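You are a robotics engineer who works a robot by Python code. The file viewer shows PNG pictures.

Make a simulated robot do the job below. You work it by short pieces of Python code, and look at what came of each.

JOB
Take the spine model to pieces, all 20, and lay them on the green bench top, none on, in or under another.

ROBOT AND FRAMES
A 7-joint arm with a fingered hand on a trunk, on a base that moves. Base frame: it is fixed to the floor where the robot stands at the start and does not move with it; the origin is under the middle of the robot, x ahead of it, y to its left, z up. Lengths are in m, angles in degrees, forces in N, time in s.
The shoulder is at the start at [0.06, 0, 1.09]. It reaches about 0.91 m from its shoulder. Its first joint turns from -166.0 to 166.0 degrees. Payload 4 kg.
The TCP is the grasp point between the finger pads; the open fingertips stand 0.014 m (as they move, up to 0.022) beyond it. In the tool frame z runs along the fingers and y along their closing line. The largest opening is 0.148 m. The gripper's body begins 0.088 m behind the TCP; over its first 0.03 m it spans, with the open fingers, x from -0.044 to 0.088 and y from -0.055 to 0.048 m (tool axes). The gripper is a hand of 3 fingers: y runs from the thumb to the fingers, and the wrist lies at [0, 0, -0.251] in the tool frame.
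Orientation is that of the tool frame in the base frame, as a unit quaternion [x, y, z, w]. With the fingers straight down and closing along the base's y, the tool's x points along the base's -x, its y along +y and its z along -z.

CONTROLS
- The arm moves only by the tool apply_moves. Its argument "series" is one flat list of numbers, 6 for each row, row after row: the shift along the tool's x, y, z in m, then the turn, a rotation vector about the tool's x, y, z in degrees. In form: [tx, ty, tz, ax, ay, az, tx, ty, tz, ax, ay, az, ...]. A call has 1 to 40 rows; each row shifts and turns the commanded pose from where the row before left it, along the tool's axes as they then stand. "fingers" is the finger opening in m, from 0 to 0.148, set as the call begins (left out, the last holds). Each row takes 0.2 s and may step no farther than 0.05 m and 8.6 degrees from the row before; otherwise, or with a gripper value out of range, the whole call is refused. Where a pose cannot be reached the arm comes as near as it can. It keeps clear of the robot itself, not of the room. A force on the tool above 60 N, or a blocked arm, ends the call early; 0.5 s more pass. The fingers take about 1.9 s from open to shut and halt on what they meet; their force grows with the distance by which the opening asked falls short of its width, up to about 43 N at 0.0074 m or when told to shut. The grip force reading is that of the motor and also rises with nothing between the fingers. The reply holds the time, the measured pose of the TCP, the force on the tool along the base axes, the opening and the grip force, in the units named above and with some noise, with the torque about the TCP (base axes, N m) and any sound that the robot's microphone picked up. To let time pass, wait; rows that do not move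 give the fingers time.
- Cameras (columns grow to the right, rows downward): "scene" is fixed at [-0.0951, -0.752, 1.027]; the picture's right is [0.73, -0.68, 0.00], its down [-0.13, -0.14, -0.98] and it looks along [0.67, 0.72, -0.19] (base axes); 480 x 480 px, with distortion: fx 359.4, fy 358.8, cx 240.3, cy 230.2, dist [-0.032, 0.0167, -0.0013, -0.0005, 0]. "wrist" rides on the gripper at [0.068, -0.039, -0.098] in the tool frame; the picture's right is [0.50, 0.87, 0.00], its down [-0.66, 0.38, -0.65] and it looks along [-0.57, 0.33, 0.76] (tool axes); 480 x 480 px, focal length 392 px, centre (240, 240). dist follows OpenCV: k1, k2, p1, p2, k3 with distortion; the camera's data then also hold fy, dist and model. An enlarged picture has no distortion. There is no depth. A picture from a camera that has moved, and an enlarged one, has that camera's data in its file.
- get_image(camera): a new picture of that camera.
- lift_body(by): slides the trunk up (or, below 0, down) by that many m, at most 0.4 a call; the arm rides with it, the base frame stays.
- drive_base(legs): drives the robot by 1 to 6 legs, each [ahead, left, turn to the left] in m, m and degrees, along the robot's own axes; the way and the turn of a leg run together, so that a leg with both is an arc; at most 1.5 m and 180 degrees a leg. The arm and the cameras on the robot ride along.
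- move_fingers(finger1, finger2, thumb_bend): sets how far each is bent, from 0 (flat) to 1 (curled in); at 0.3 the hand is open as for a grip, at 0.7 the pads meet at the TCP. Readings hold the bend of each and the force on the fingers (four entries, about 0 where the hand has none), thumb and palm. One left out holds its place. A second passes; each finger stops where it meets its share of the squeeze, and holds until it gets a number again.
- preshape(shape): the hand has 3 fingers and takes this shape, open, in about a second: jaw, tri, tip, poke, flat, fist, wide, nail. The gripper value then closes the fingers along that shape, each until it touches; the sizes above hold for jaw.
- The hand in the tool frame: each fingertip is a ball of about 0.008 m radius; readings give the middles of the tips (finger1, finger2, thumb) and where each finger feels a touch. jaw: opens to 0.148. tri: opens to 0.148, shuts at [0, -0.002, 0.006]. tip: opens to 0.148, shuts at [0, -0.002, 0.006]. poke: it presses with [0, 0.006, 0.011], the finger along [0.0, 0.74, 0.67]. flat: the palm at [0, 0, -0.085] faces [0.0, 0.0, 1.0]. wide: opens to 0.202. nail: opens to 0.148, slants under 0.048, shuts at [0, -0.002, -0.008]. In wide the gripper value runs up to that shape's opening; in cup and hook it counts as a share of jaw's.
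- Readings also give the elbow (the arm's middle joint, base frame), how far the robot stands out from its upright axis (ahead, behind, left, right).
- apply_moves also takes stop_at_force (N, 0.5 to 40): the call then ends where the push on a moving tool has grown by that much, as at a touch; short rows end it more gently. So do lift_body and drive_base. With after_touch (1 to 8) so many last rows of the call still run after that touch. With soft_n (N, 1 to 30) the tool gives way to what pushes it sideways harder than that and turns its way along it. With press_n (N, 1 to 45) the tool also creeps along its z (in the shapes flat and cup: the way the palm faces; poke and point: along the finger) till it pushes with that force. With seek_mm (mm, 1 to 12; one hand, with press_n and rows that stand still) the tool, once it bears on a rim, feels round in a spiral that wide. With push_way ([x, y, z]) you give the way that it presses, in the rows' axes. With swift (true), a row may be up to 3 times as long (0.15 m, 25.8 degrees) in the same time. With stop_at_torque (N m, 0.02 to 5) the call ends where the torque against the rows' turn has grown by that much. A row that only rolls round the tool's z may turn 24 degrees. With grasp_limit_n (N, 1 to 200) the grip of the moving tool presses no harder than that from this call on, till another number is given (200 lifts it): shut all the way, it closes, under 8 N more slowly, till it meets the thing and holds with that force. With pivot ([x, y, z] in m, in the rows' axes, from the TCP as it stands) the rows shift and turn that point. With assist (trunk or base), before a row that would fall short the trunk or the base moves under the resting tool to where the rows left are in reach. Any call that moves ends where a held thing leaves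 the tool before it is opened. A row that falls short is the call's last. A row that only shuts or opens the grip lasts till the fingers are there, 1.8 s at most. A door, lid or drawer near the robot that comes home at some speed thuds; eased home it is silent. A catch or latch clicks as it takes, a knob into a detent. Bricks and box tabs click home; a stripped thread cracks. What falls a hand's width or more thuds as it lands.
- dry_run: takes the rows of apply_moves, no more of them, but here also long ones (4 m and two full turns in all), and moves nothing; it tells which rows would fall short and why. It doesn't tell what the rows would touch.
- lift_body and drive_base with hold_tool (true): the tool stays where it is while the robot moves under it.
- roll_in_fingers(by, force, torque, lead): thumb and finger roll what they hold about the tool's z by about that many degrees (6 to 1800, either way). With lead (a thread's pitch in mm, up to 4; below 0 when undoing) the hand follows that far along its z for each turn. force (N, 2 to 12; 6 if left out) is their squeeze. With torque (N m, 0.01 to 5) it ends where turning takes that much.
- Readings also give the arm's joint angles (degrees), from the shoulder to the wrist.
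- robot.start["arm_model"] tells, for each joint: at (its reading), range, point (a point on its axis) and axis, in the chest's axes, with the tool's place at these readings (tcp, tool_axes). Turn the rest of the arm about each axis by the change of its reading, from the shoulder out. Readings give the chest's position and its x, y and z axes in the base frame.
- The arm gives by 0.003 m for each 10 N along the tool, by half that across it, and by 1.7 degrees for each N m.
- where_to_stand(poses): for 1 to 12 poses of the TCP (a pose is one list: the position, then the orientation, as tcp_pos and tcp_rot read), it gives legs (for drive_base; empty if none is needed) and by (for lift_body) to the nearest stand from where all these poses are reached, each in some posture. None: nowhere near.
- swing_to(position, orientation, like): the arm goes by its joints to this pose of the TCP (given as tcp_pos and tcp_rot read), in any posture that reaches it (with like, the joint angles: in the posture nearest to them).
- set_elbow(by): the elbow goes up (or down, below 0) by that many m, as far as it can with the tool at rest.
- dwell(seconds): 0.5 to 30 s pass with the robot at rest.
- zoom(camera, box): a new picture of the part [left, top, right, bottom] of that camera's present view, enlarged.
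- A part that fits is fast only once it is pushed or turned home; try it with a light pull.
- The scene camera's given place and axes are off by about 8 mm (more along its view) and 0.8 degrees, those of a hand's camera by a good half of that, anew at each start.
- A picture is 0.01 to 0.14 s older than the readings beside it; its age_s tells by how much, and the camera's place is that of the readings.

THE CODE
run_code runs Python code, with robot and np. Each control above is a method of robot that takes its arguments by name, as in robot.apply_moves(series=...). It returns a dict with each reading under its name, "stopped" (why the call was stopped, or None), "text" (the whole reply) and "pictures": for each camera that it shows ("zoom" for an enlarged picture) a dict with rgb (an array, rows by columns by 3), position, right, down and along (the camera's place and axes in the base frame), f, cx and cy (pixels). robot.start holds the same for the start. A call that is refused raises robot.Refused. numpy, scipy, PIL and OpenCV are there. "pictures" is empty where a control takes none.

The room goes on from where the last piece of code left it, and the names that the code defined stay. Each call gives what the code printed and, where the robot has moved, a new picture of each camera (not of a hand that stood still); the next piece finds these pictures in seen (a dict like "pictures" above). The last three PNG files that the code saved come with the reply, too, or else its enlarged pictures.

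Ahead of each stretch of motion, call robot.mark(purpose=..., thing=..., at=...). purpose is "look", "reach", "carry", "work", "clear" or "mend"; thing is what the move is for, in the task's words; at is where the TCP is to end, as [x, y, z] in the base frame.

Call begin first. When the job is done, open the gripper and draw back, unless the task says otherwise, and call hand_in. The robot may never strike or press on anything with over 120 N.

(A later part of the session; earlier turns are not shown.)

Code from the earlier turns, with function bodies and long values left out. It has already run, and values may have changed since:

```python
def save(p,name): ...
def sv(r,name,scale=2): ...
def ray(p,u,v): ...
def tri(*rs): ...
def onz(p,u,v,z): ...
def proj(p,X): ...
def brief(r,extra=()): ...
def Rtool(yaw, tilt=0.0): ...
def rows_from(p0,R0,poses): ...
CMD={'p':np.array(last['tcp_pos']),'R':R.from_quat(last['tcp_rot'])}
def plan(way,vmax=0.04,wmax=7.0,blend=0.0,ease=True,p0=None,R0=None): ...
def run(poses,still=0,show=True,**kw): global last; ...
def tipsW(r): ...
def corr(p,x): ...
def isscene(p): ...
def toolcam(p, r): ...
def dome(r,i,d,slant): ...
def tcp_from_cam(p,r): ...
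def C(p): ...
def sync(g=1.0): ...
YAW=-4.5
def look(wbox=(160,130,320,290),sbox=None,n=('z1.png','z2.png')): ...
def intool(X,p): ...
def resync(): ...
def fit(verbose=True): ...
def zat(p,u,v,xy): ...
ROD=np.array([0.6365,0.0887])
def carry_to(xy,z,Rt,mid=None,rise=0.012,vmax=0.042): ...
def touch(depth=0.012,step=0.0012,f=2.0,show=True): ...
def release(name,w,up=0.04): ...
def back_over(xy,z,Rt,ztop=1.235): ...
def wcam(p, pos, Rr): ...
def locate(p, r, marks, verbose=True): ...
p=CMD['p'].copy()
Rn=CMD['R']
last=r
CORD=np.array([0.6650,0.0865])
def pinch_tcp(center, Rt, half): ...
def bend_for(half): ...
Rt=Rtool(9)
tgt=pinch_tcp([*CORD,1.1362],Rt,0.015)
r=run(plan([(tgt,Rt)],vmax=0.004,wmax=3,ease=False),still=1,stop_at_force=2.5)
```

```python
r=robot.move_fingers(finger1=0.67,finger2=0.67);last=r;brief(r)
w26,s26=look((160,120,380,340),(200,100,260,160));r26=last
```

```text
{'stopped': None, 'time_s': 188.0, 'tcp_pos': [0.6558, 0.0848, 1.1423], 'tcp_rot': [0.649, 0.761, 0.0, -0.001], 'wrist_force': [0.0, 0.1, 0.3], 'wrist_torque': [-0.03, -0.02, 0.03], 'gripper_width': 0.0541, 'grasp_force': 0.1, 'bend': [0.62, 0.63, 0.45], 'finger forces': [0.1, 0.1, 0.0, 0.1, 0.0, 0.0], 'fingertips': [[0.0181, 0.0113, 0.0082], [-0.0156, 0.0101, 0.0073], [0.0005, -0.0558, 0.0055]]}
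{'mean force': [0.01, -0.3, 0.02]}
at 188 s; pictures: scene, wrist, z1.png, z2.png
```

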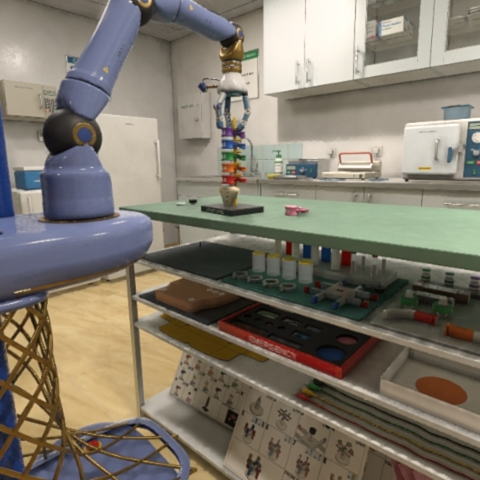

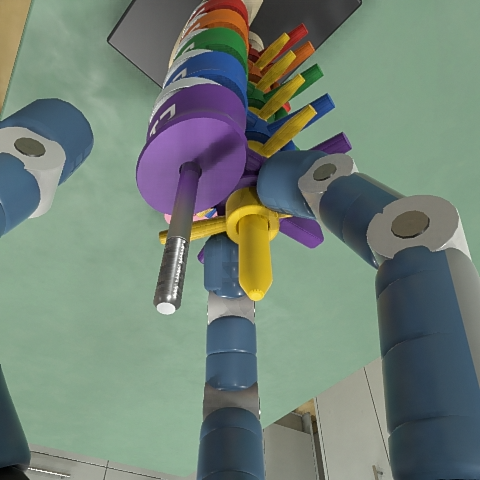

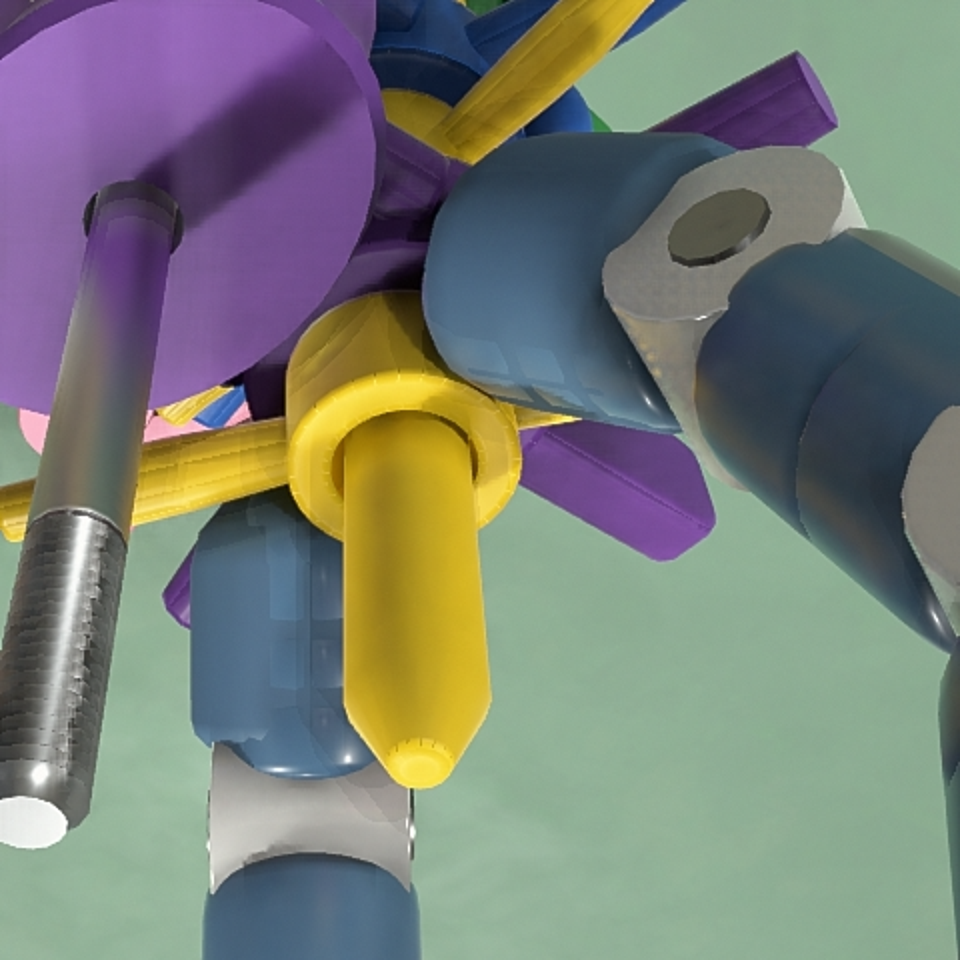

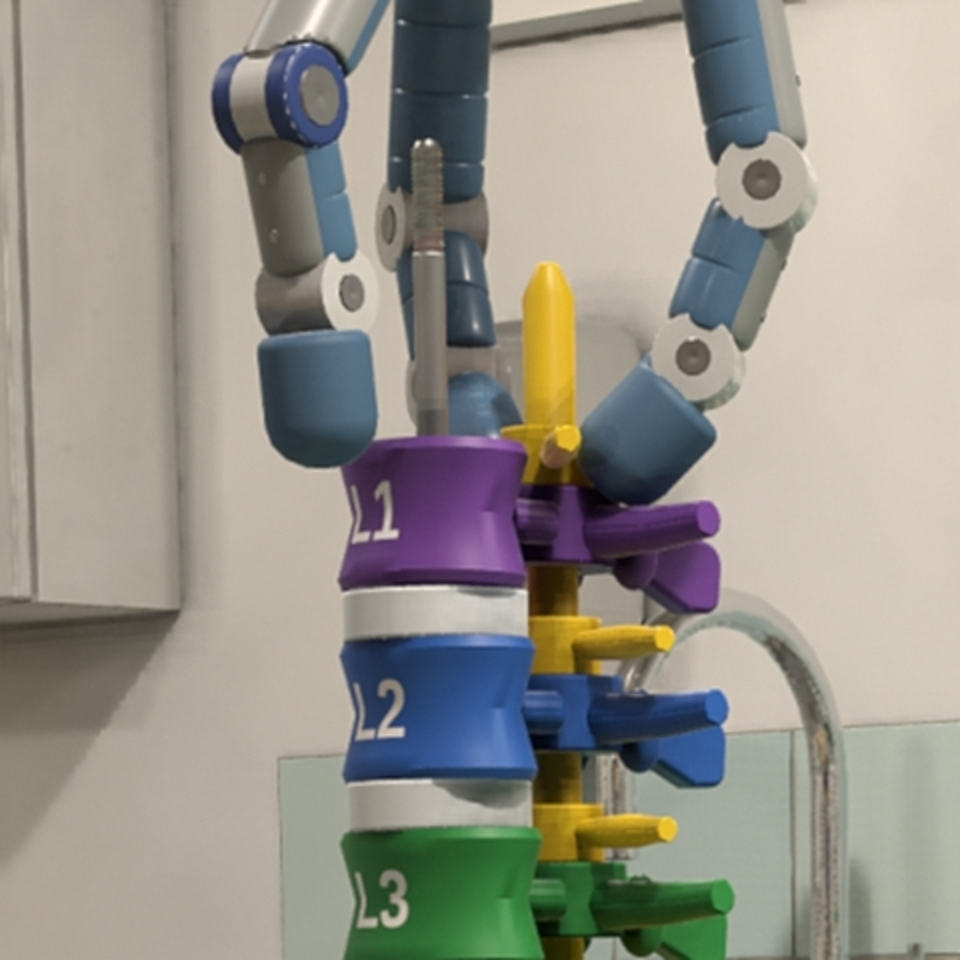

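```python
r=robot.dwell(seconds=0.5);last=r;brief(r)
```

```text
{'stopped': None, 'time_s': 188.7, 'tcp_pos': [0.6574, 0.0859, 1.1433], 'tcp_rot': [0.649, 0.761, 0.001, 0.0], 'wrist_force': [1.7, 0.0, 2.5], 'wrist_torque': [0.04, -0.06, -0.02], 'gripper_width': 0.0512, 'grasp_force': 7.5, 'bend': [0.64, 0.65, 0.45], 'finger forces': [7.7, 6.8, 0.0, 0.1, 0.0, 0.0], 'fingertips': [[0.0166, 0.0077, 0.0078], [-0.0149, 0.0069, 0.0083], [0.0005, -0.0558, 0.0055]]}
{'mean force': [1.5, 0.27, 2.06], 'touch': [[0.0122, 0.0095, 0.0147], [-0.0102, 0.0094, 0.0142], None]}
at 189 s; pictures: scene, wrist
```

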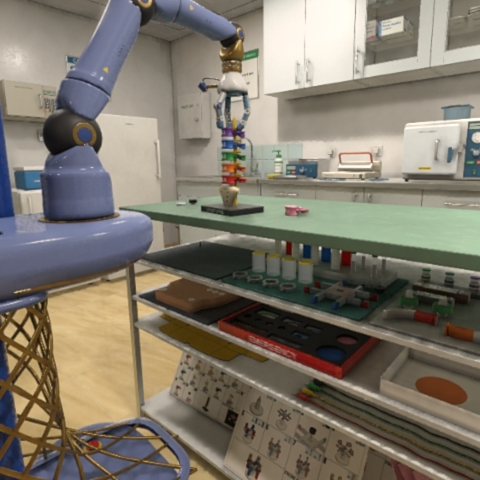

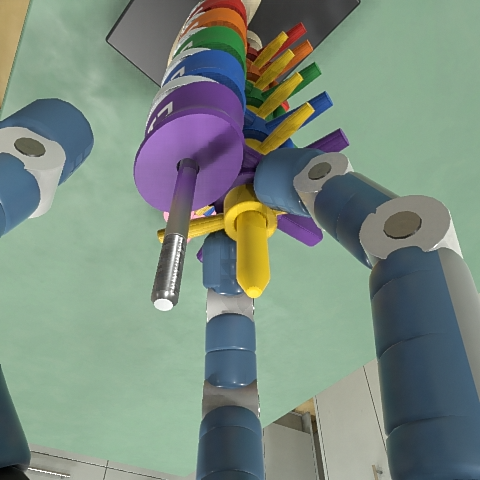

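```python
robot.mark(purpose='carry',thing='top nerve',at=[0.705,0.27,0.897])
p=CMD['p'].copy();Rn=CMD['R']
r=run([(p+[0,0,h],Rn) for h in (0.001,0.002,0.003,0.004,0.0055,0.0075,0.010)],still=1,stop_at_force=6)
w27,s27=look((160,120,380,340),(200,100,260,160));r27=last
```

```text
{'stopped': None, 'time_s': 190.7, 'tcp_pos': [0.6578, 0.0837, 1.1504], 'tcp_rot': [0.649, 0.761, 0.0, -0.001], 'wrist_force': [0.4, 0.0, 0.2], 'wrist_torque': [0.01, -0.04, 0.0], 'gripper_width': 0.0512, 'grasp_force': 3.5, 'bend': [0.64, 0.64, 0.45], 'finger forces': [4.1, 4.0, 0.0, 0.0, 0.0, 0.0], 'fingertips': [[0.0156, 0.0084, 0.0079], [-0.015, 0.009, 0.0078], [0.0005, -0.0558, 0.0055]]}
{'touch': [[0.0103, 0.0087, 0.0077], [-0.0088, 0.0083, 0.0078], None], "joints allow a turn about the tool's z of": [190.0, -180.0]}
   err mm [ 1.4 -1.4 -1.6] deg [0.07 0.09 0.08]
at 191 s; pictures: scene, wrist, z1.png, z2.png
```

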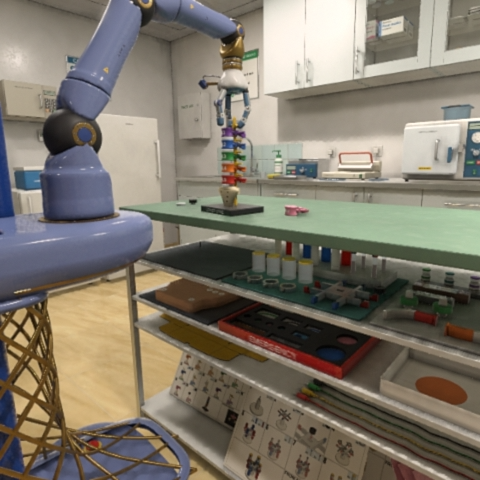

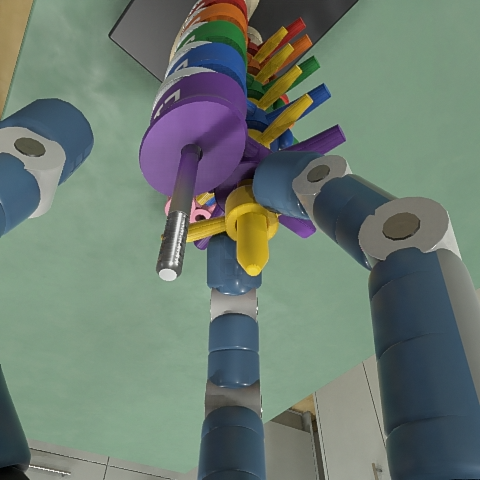

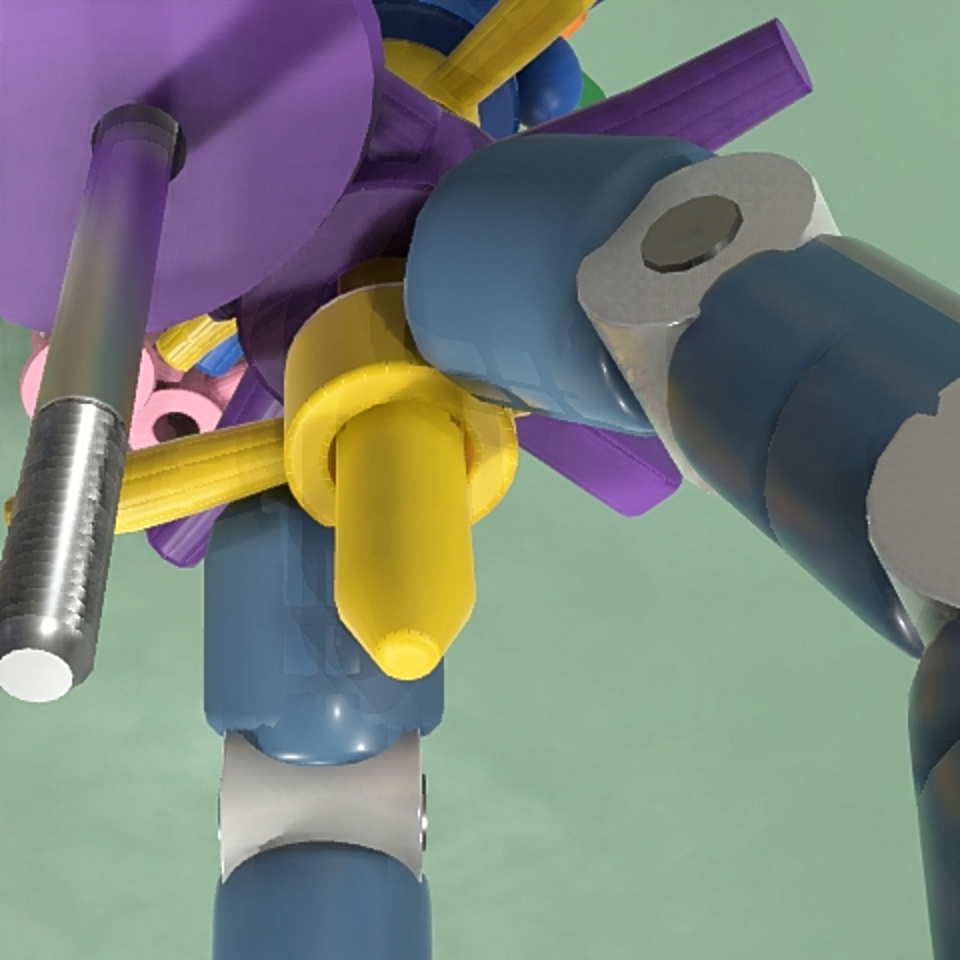

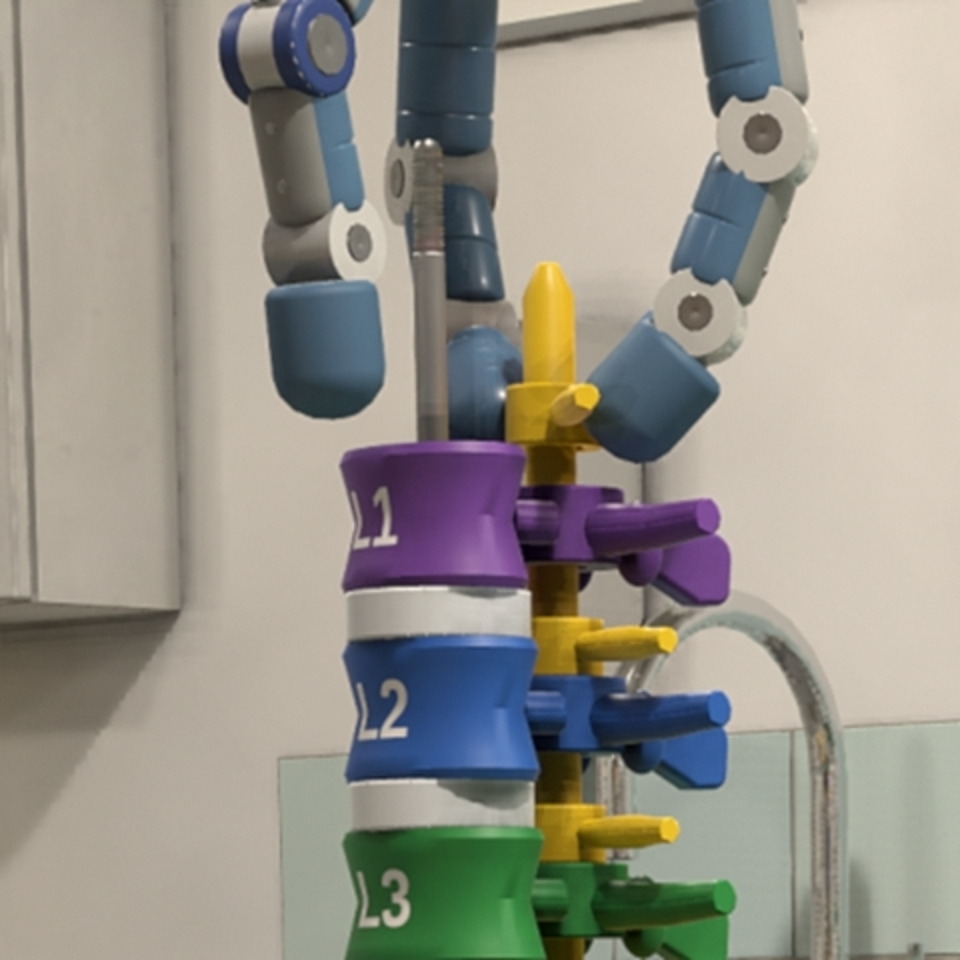

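```python
p=CMD['p'].copy();Rn=CMD['R']
r=run(plan([(p+[0,0,0.04],Rn)],vmax=0.005,ease=False),stop_at_force=3)
if not r['stopped'] and min(r['finger forces'][:2])>2:
    Rt=Rtool(9);tgt=pinch_tcp([0.72,0.27,0.897],Rt,0.015)
    p=CMD['p'].copy()
    way=plan([(p+[0,0,0.035],Rt),([p[0]+0.012,0.19,p[2]+0.035],Rt),([tgt[0]-0.01,0.262,1.10],Rt),(tgt+[0,0,0.07],Rt),(tgt,Rt)],blend=0.012,vmax=0.04)
    r=run(way)
    if not r['stopped']: r=touch(depth=0.014)
w28,s28=look((160,120,380,340),(185,165,240,220));r28=last
```

```text
{'stopped': None, 'time_s': 193.0, 'tcp_pos': [0.6576, 0.0835, 1.1918], 'tcp_rot': [0.649, 0.761, 0.0, -0.001], 'wrist_force': [0.2, -1.1, 0.1], 'wrist_torque': [-0.02, 0.03, -0.04], 'gripper_width': 0.0512, 'grasp_force': 3.6, 'bend': [0.64, 0.64, 0.45], 'finger forces': [3.9, 3.8, 0.2, 0.0, 0.0, 0.0], 'fingertips': [[0.0156, 0.0083, 0.0083], [-0.015, 0.009, 0.0078], [0.0005, -0.0558, 0.0055]]}
{'touch': [[0.0103, 0.0087, 0.0085], [-0.0088, 0.0085, 0.0082], None], "joints allow a turn about the tool's z of": [190.0, -180.0]}
   err mm [ 1.2 -1.6 -0.2] deg [0.07 0.09 0.08]
{'stopped': None, 'time_s': 196.2, 'tcp_pos': [0.712, 0.2674, 0.9015], 'tcp_rot': [0.649, 0.761, 0.0, 0.0], 'wrist_force': [0.6, 0.1, 0.5], 'wrist_torque': [0.01, 0.02, -0.02], 'gripper_width': 0.0512, 'grasp_force': 4.1, 'bend': [0.64, 0.64, 0.45], 'finger forces': [4.0, 3.8, 0.0, 0.0, 0.0, 0.0], 'fingertips': [[0.0148, 0.0087, 0.0078], [-0.015, 0.009, 0.0078], [0.0005, -0.0558, 0.0055]]}
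{'touch': [[0.0102, 0.0076, 0.0078], [-0.0089, 0.0082, 0.0082], None], "joints allow a turn about the tool's z of": [180.0, -210.0]}
   err mm [ 0.6 -1.2 -1.3] deg [ 0.   -0.    0.08]
{'stopped': "stopped in row 7: the force on the tool changed by as much as was asked; the commanded pose now lies on the row's line, as far along as the tool got", 'time_s': 198.1, 'tcp_pos': [0.7125, 0.2677, 0.8969], 'tcp_rot': [0.649, 0.761, 0.001, 0.0], 'wrist_force': [0.0, 0.5, 0.7], 'wrist_torque': [-0.02, 0.01, -0.01], 'gripper_width': 0.0511, 'grasp_force': 4.8, 'bend': [0.64, 0.64, 0.45], 'finger forces': [4.9, 4.1, 0.0, 0.0, 0.0, 0.0], 'fingertips': [[0.0148, 0.0087, 0.0078], [-0.015, 0.009, 0.0078], [0.0005, -0.0558, 0.0055]]}
{'touch': [[0.0101, 0.0082, 0.0091], [-0.0089, 0.0085, 0.0074], None], "joints allow a turn about the tool's z of": [180.0, -210.0], 'stopped in row 7': "the force on the tool changed by as much as was asked; the commanded pose now lies on the row's line, as far along as the tool got"}
   err mm [ 1.1 -0.9  7.3] deg [ 0.09 -0.07  0.08]
at 198 s; pictures: scene, wrist, z1.png, z2.png
```

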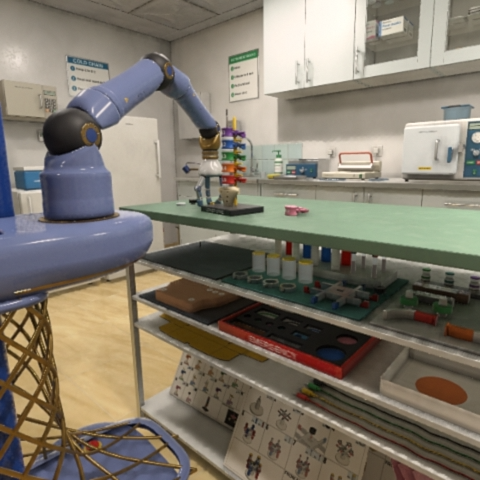

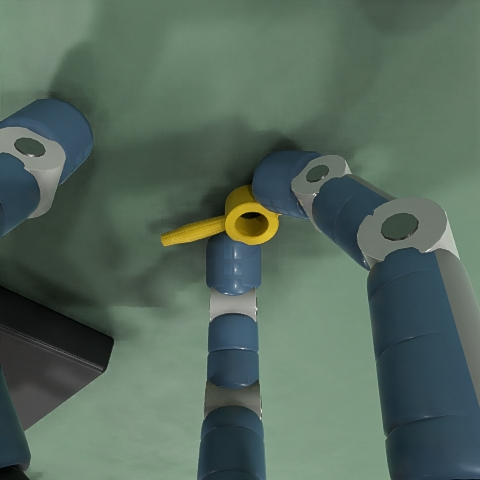

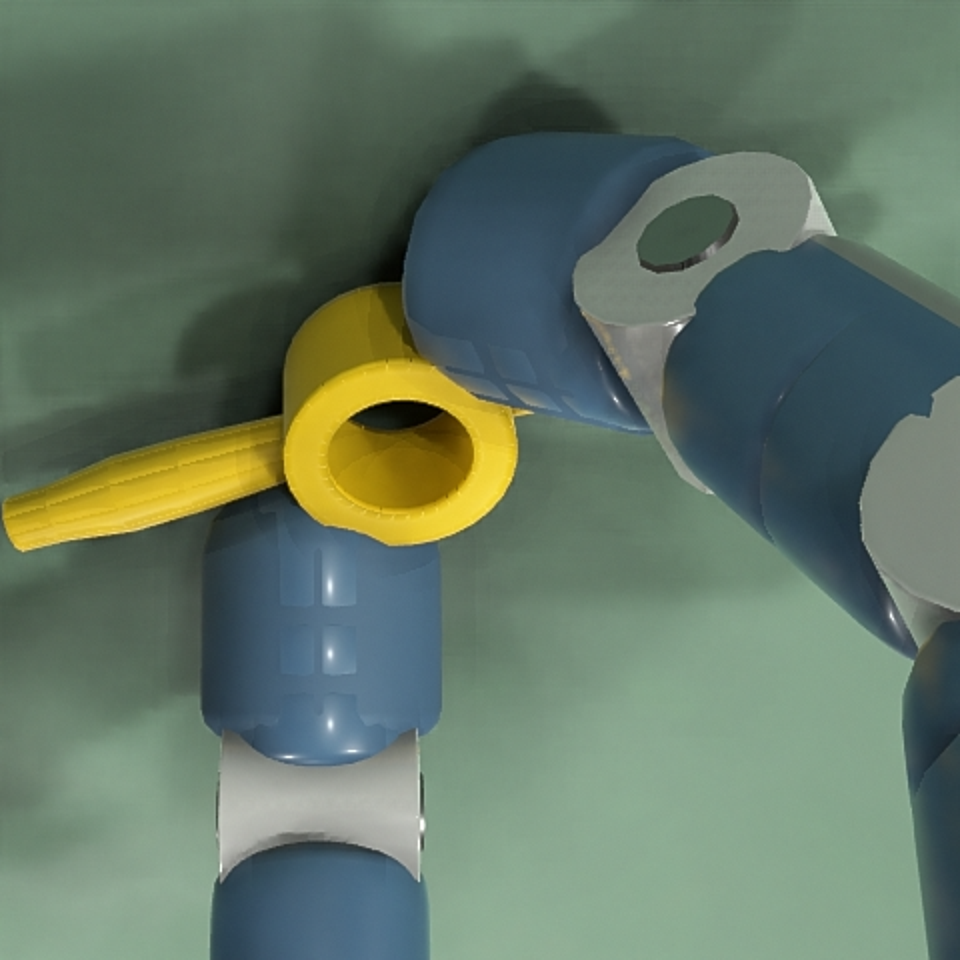

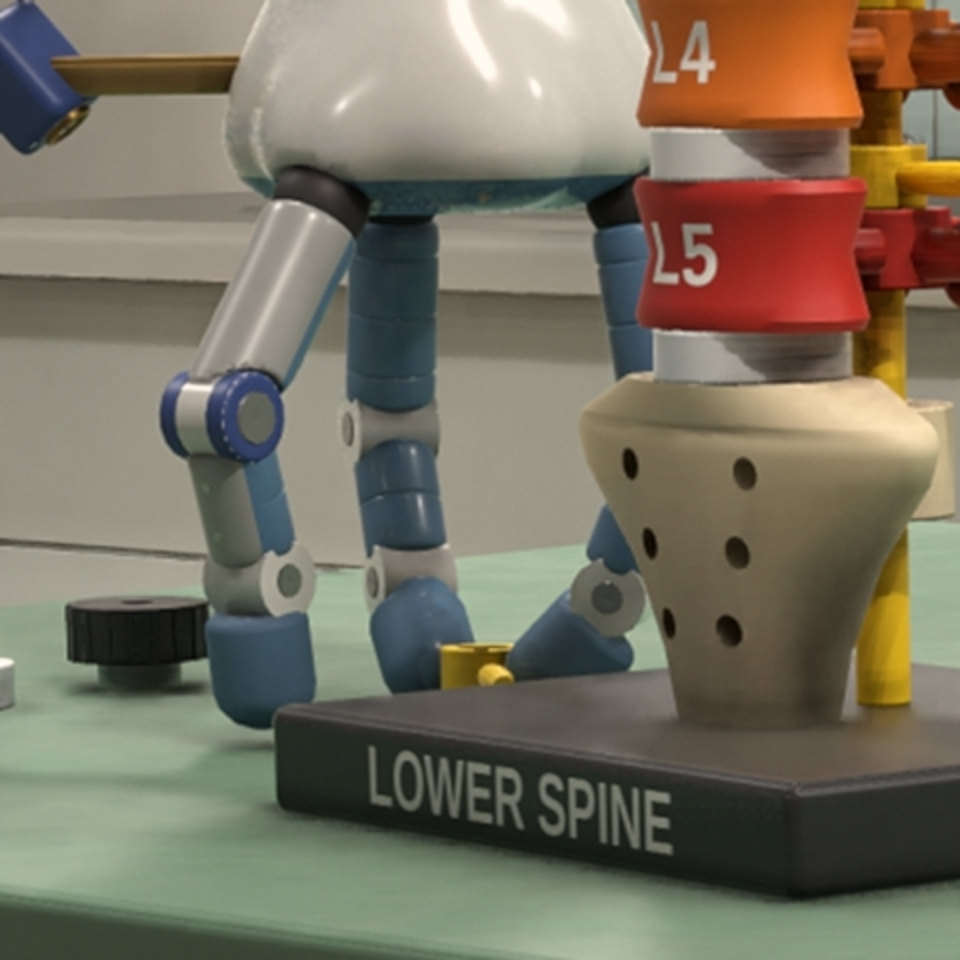

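```python
r=release('top nerve',0.057)
robot.mark(purpose='reach',thing='vertebra L1',at=[0.636,0.0887,1.129])
r=run(back_over(ROD+[-0.0005,0],1.156,Rtool(YAW)),still=1)
e=np.array(r['tcp_pos'])-CMD['p'];CMD['p']=CMD['p']+0.5*e
r=run(plan([([ROD[0]-0.0005,ROD[1],1.129],Rtool(YAW))],vmax=0.005,ease=False),still=1,stop_at_force=2.5)
if not r['stopped']:
    r=run([],still=1,fingers=0.0,grasp_limit_n=8)
w29,s29=look((140,120,340,320),(200,100,260,160));r29=last
```

```text
{'stopped': None, 'time_s': 203.1, 'tcp_pos': [0.6355, 0.0914, 1.1547], 'tcp_rot': [0.736, 0.677, -0.002, 0.0], 'wrist_force': [0.4, 0.4, -0.4], 'wrist_torque': [-0.03, 0.03, -0.05], 'gripper_width': 0.0565, 'grasp_force': 0.0, 'bend': [0.55, 0.55, 0.55], 'finger forces': [0.0, 0.0, 0.1, 0.0, 0.0, 0.1], 'fingertips': [[0.0313, 0.0177, 0.0064], [-0.0321, 0.0179, 0.006], [0.0, -0.0372, 0.0063]]}
{"joints allow a turn about the tool's z of": [170.0, -190.0]}
   err mm [-0.5  2.7 -1.3] deg [-0.16  0.17 -0.28]
{'stopped': None, 'time_s': 204.9, 'tcp_pos': [0.6337, 0.0882, 1.1291], 'tcp_rot': [0.736, 0.677, -0.002, 0.0], 'wrist_force': [0.5, 0.1, 0.4], 'wrist_torque': [0.01, 0.03, -0.01], 'gripper_width': 0.0565, 'grasp_force': 0.2, 'bend': [0.55, 0.55, 0.55], 'finger forces': [0.0, 0.0, 0.0, 0.1, 0.0, 0.0], 'fingertips': [[0.0313, 0.0177, 0.0064], [-0.0321, 0.0179, 0.006], [0.0, -0.0372, 0.0063]]}
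{"joints allow a turn about the tool's z of": [170.0, -190.0]}
   err mm [-2.3 -0.5  0.1] deg [-0.16  0.17 -0.28]
{'stopped': None, 'time_s': 206.7, 'tcp_pos': [0.6341, 0.0884, 1.1288], 'tcp_rot': [0.736, 0.677, -0.001, 0.001], 'wrist_force': [0.6, -0.8, -0.8], 'wrist_torque': [0.0, -0.01, 0.01], 'gripper_width': 0.0316, 'grasp_force': 7.9, 'bend': [0.6, 0.61, 0.63], 'finger forces': [6.7, 7.3, 0.0, 0.1, 6.1, 0.1], 'fingertips': [[0.0222, 0.0136, 0.0052], [-0.021, 0.0121, 0.0061], [0.0002, -0.02, 0.0045]]}
{'mean force': [0.38, 0.01, 0.18], 'touch': [[0.0177, 0.0093, 0.0049], [-0.0169, 0.0093, 0.0061], [0.0018, -0.0154, 0.0048]], "joints allow a turn about the tool's z of": [170.0, -190.0]}
   err mm [-1.9 -0.3 -0.2] deg [-0.16  0.01 -0.28]
at 207 s; pictures: scene, wrist, z1.png, z2.png
```

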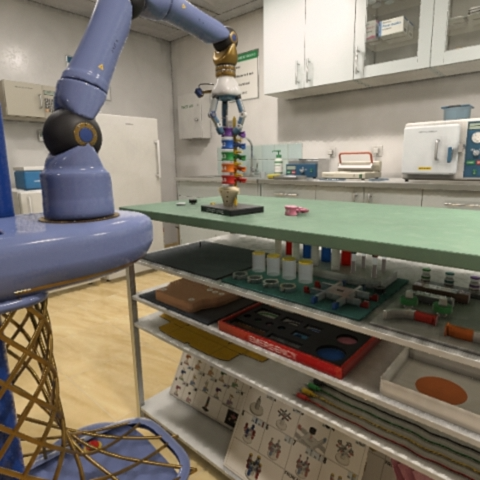

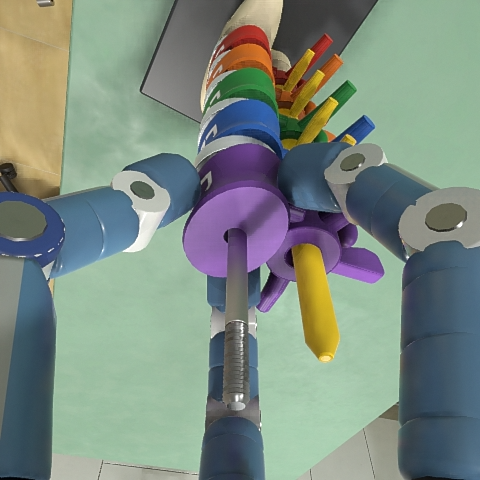

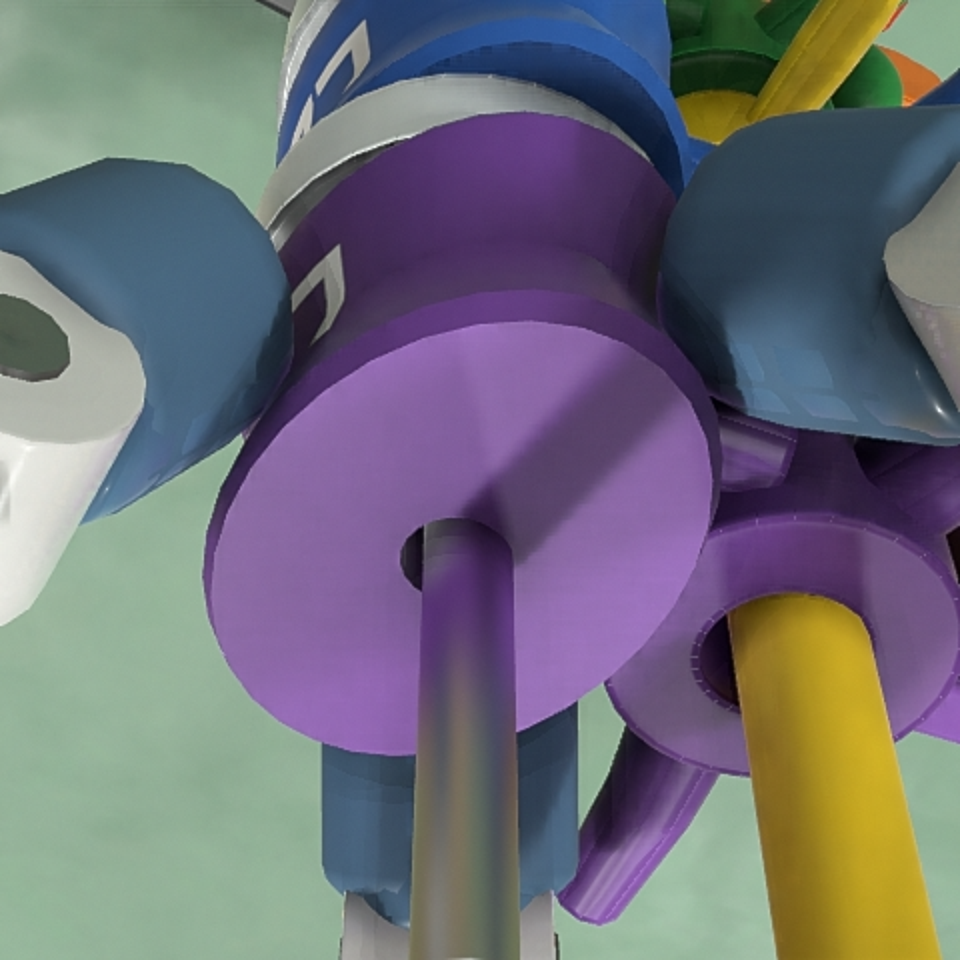

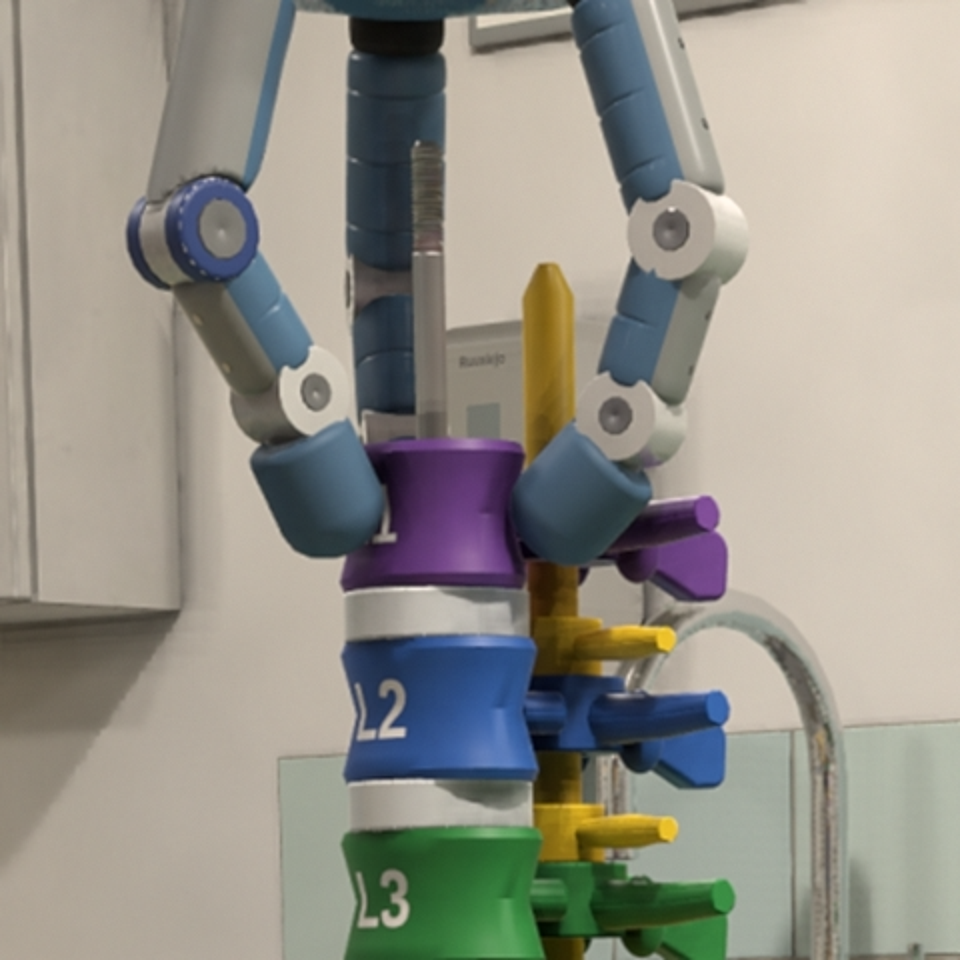

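```python
def held(r,n=2,f=1.5): return (not r['stopped']) and min(r['finger forces'][:2])>f
robot.mark(purpose='carry',thing='vertebra L1',at=[0.715,-0.19,0.901])
p=CMD['p'].copy();Rn=CMD['R']
r=run(plan([(p+[0.0008,0,0.006],Rn),(np.r_[p[:2]+[0.0008,0],1.219],Rn)],vmax=0.005,ease=False),stop_at_force=3.5)
if held(r):
    r=run(carry_to([0.715,-0.19],0.906,Rtool(YAW)))
    if held(r): r=touch()
w30,s30=look(None,(280,165,350,235));r30=last
```

```text
{'stopped': None, 'time_s': 210.9, 'tcp_pos': [0.6369, 0.0885, 1.2202], 'tcp_rot': [0.736, 0.677, -0.002, 0.0], 'wrist_force': [0.1, -0.1, -0.5], 'wrist_torque': [-0.06, -0.02, 0.01], 'gripper_width': 0.0303, 'grasp_force': 8.0, 'bend': [0.6, 0.61, 0.63], 'finger forces': [7.1, 6.7, 0.0, 0.1, 7.1, 0.0], 'fingertips': [[0.0234, 0.0117, 0.0055], [-0.021, 0.0121, 0.0061], [-0.0002, -0.0208, 0.0068]]}
{'touch': [[0.0187, 0.0084, 0.0057], [-0.0175, 0.0095, 0.007], [0.0008, -0.0156, 0.0058]], "joints allow a turn about the tool's z of": [170.0, -190.0]}
   err mm [ 0.1 -0.2  1.2] deg [-0.16  0.17 -0.28]
{'stopped': None, 'time_s': 214.2, 'tcp_pos': [0.7122, -0.1949, 0.9072], 'tcp_rot': [0.736, 0.677, -0.002, 0.0], 'wrist_force': [-1.0, 0.1, -0.7], 'wrist_torque': [-0.01, -0.01, 0.01], 'gripper_width': 0.0305, 'grasp_force': 8.3, 'bend': [0.61, 0.61, 0.63], 'finger forces': [7.1, 6.4, 0.0, 0.1, 7.7, 0.0], 'fingertips': [[0.0214, 0.0118, 0.0057], [-0.021, 0.0121, 0.0061], [-0.0002, -0.0208, 0.0068]]}
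{'touch': [[0.0188, 0.0085, 0.0066], [-0.0171, 0.0081, 0.0056], [0.0013, -0.0145, 0.0062]], "joints allow a turn about the tool's z of": [220.0, -170.0]}
   err mm [-2.8 -4.9  1.2] deg [-0.16  0.17 -0.28]
{'stopped': "stopped in row 8: the force on the tool changed by as much as was asked; the commanded pose now lies on the row's line, as far along as the tool got", 'time_s': 216.4, 'tcp_pos': [0.7144, -0.191, 0.9003], 'tcp_rot': [0.736, 0.677, -0.001, 0.001], 'wrist_force': [-0.7, 0.9, 1.0], 'wrist_torque': [0.0, 0.02, 0.03], 'gripper_width': 0.0305, 'grasp_force': 8.5, 'bend': [0.61, 0.61, 0.62], 'finger forces': [7.3, 6.8, 0.1, 0.0, 7.8, 0.0], 'fingertips': [[0.0214, 0.0118, 0.0057], [-0.021, 0.0121, 0.0061], [-0.0002, -0.0208, 0.0068]]}
{'touch': [[0.0173, 0.0078, 0.0066], [-0.0172, 0.0084, 0.0058], [0.001, -0.0146, 0.0056]], "joints allow a turn about the tool's z of": [220.0, -170.0], 'stopped in row 8': "the force on the tool changed by as much as was asked; the commanded pose now lies on the row's line, as far along as the tool got"}
   err mm [-0.6 -1.   6.3] deg [-0.16  0.01 -0.28]
at 216 s; pictures: scene, wrist, z2.png
```

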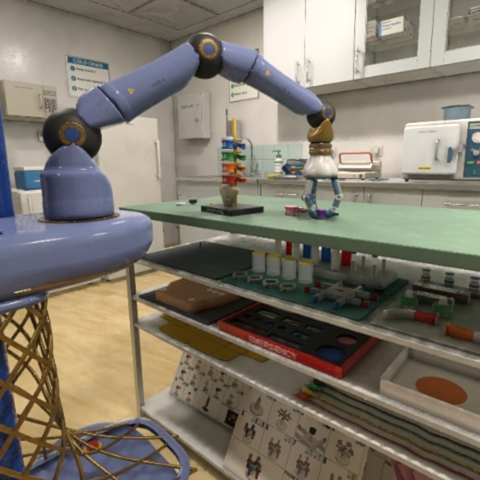

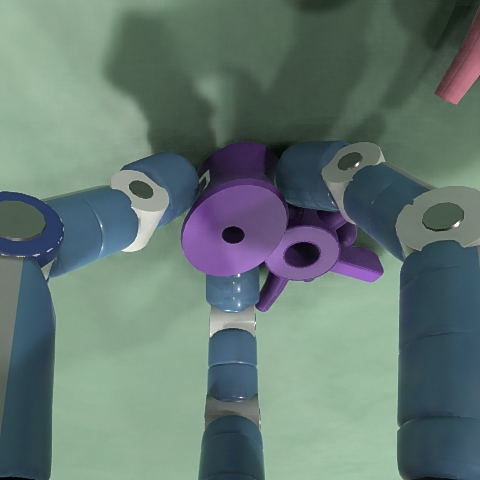

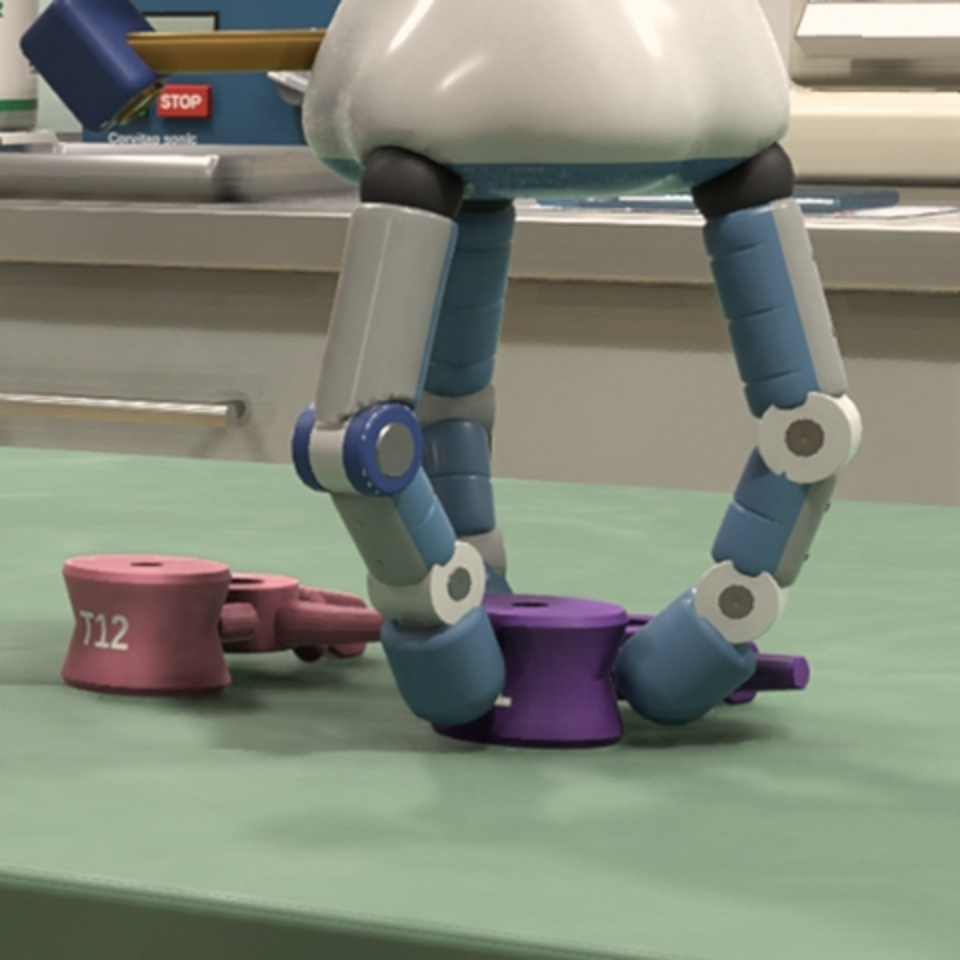

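```python
r=release('vertebra L1',0.049)
robot.mark(purpose='reach',thing='disc under L1',at=[0.6365,0.0887,1.1143])
r=run(back_over(ROD,1.142,Rtool(YAW)),still=1)
r=run(plan([([ROD[0],ROD[1],1.1143],Rtool(YAW))],vmax=0.005,ease=False),still=1,stop_at_force=2.5)
w31,s31=look((140,120,340,320),(200,100,260,160));r31=last
```

```text
{'stopped': None, 'time_s': 222.3, 'tcp_pos': [0.6357, 0.0862, 1.1405], 'tcp_rot': [0.734, 0.679, -0.001, -0.001], 'wrist_force': [-0.7, -0.3, 0.2], 'wrist_torque': [0.01, -0.04, 0.02], 'gripper_width': 0.049, 'grasp_force': 0.1, 'bend': [0.57, 0.57, 0.57], 'finger forces': [0.0, 0.0, 0.0, 0.0, 0.1, 0.1], 'fingertips': [[0.0284, 0.0161, 0.0062], [-0.0281, 0.0176, 0.0051], [0.0004, -0.0319, 0.0059]]}
{"joints allow a turn about the tool's z of": [170.0, -190.0]}
   err mm [-0.8 -2.5 -1.5] deg [0.01 0.16 0.04]
{'stopped': None, 'time_s': 223.9, 'tcp_pos': [0.6343, 0.0884, 1.1145], 'tcp_rot': [0.734, 0.679, -0.001, -0.001], 'wrist_force': [0.4, 0.2, 0.1], 'wrist_torque': [0.0, 0.01, -0.01], 'gripper_width': 0.049, 'grasp_force': 0.0, 'bend': [0.57, 0.57, 0.57], 'finger forces': [0.0, 0.1, 0.1, 0.0, 0.0, 0.0], 'fingertips': [[0.0284, 0.0161, 0.0062], [-0.0281, 0.0176, 0.0051], [0.0004, -0.0319, 0.0059]]}
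{"joints allow a turn about the tool's z of": [170.0, -190.0]}
   err mm [-2.2 -0.3  0.2] deg [0.01 0.16 0.04]
at 224 s; pictures: scene, wrist, z1.png, z2.png
```

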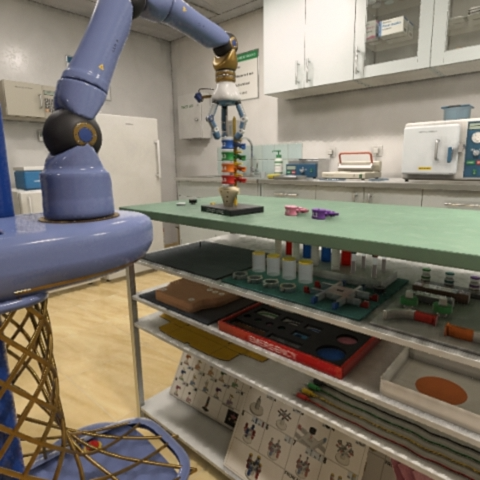

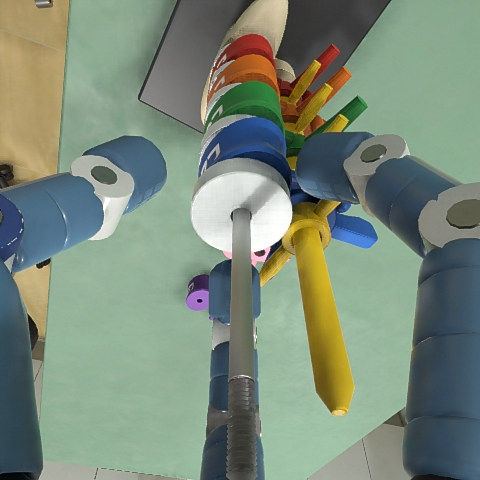

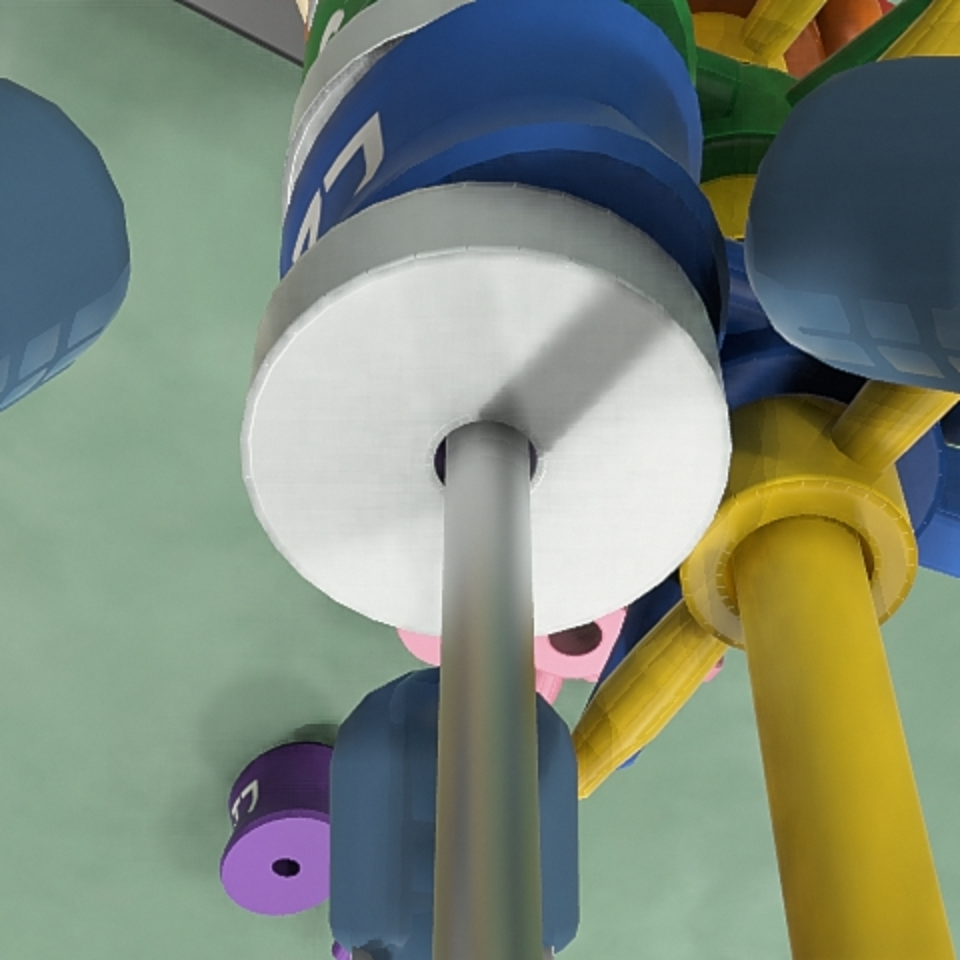

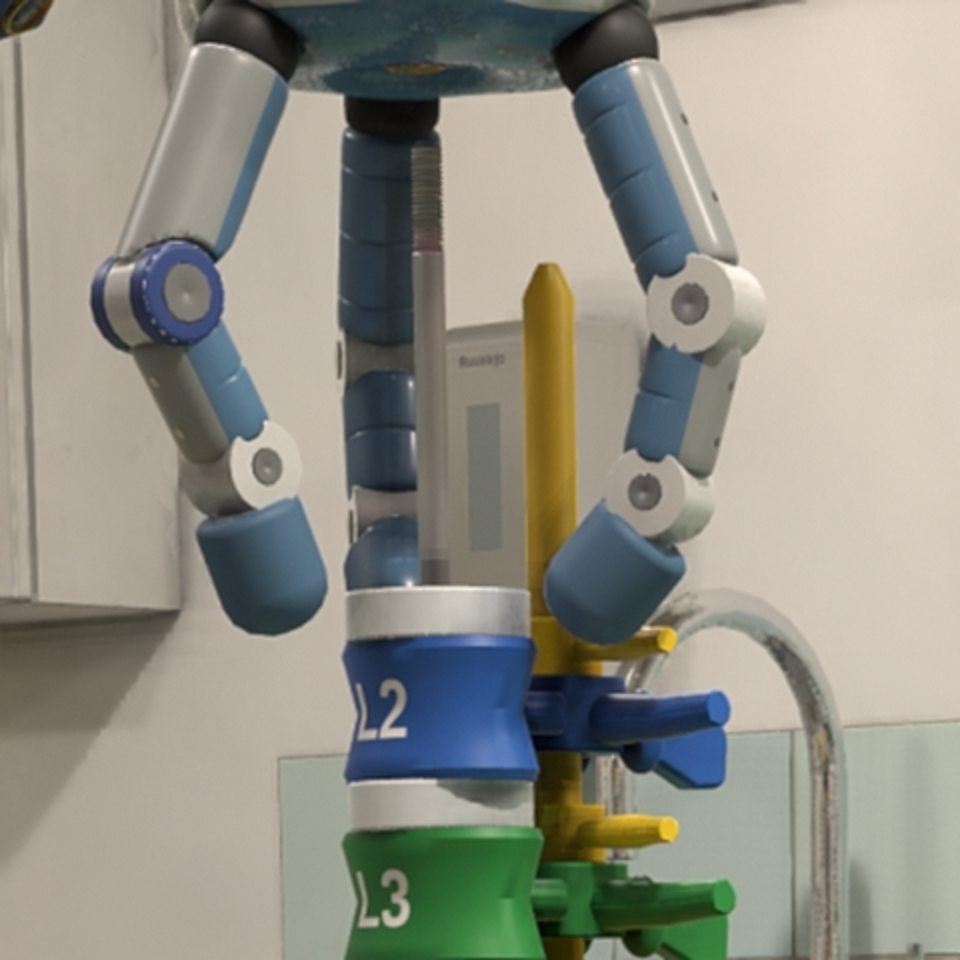

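```python
CMD['p']=CMD['p']+np.array([-0.002,0,0])
r=run([(np.r_[ROD,1.1143],CMD['R'])],still=1,fingers=0.0,grasp_limit_n=6)
if r['grasp_force']<3: r=run([],still=2)
w32,s32=look((140,120,340,320),None);r32=last
if held(r):
    robot.mark(purpose='carry',thing='disc under L1',at=[0.635,0.435,0.895])
    p=CMD['p'].copy();Rn=CMD['R']
    r=run(plan([(np.r_[p[:2],1.214],Rn)],vmax=0.005,ease=False),stop_at_force=3)
    w33,s33=look(None,(195,85,260,150));r33=last
```

```text
{'stopped': None, 'time_s': 224.8, 'tcp_pos': [0.636, 0.0893, 1.1149], 'tcp_rot': [0.734, 0.679, -0.001, -0.001], 'wrist_force': [0.0, 0.3, 1.9], 'wrist_torque': [0.0, -0.01, 0.01], 'gripper_width': 0.0297, 'grasp_force': 2.2, 'bend': [0.61, 0.61, 0.62], 'finger forces': [1.1, 1.6, 0.0, 0.0, 1.7, 0.0], 'fingertips': [[0.0217, 0.0128, 0.0058], [-0.0204, 0.0126, 0.0075], [-0.0001, -0.0231, 0.006]]}
{'touch': [[0.0157, 0.0091, 0.0055], [-0.0147, 0.0077, 0.0064], [0.0008, -0.0174, 0.0065]], "joints allow a turn about the tool's z of": [170.0, -190.0]}
   err mm [-0.5  0.6  0.6] deg [0.01 0.16 0.04]
{'stopped': None, 'time_s': 225.3, 'tcp_pos': [0.6362, 0.0893, 1.1148], 'tcp_rot': [0.734, 0.679, -0.001, -0.001], 'wrist_force': [1.1, -0.3, 0.5], 'wrist_torque': [-0.03, 0.02, -0.02], 'gripper_width': 0.0313, 'grasp_force': 4.2, 'bend': [0.61, 0.62, 0.61], 'finger forces': [3.5, 4.1, 0.1, 0.0, 3.3, 0.0], 'fingertips': [[0.0212, 0.0119, 0.0058], [-0.0191, 0.0112, 0.0062], [-0.0001, -0.0231, 0.006]]}
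{'mean force': [0.22, -0.2, 0.43], 'touch': [[0.0152, 0.0088, 0.0056], [-0.0158, 0.0086, 0.0059], [0.0006, -0.017, 0.0066]], "joints allow a turn about the tool's z of": [170.0, -190.0]}
   err mm [-0.3  0.6  0.5] deg [0.01 0.16 0.04]
{'stopped': None, 'time_s': 229.7, 'tcp_pos': [0.6368, 0.089, 1.2127], 'tcp_rot': [0.734, 0.679, -0.001, -0.001], 'wrist_force': [0.6, -0.9, 0.8], 'wrist_torque': [0.01, 0.01, 0.01], 'gripper_width': 0.0318, 'grasp_force': 4.2, 'bend': [0.61, 0.63, 0.61], 'finger forces': [3.7, 3.8, 0.1, 0.0, 4.1, 0.0], 'fingertips': [[0.0214, 0.0116, 0.0059], [-0.0192, 0.0111, 0.0054], [-0.0001, -0.0231, 0.006]]}
{'touch': [[0.0173, 0.0087, 0.006], [-0.0143, 0.0075, 0.0063], [0.0008, -0.0169, 0.0068]], "joints allow a turn about the tool's z of": [170.0, -190.0]}
   err mm [ 0.3  0.3 -1.3] deg [0.01 0.16 0.04]
at 230 s; pictures: scene, wrist, z1.png, z2.png
```

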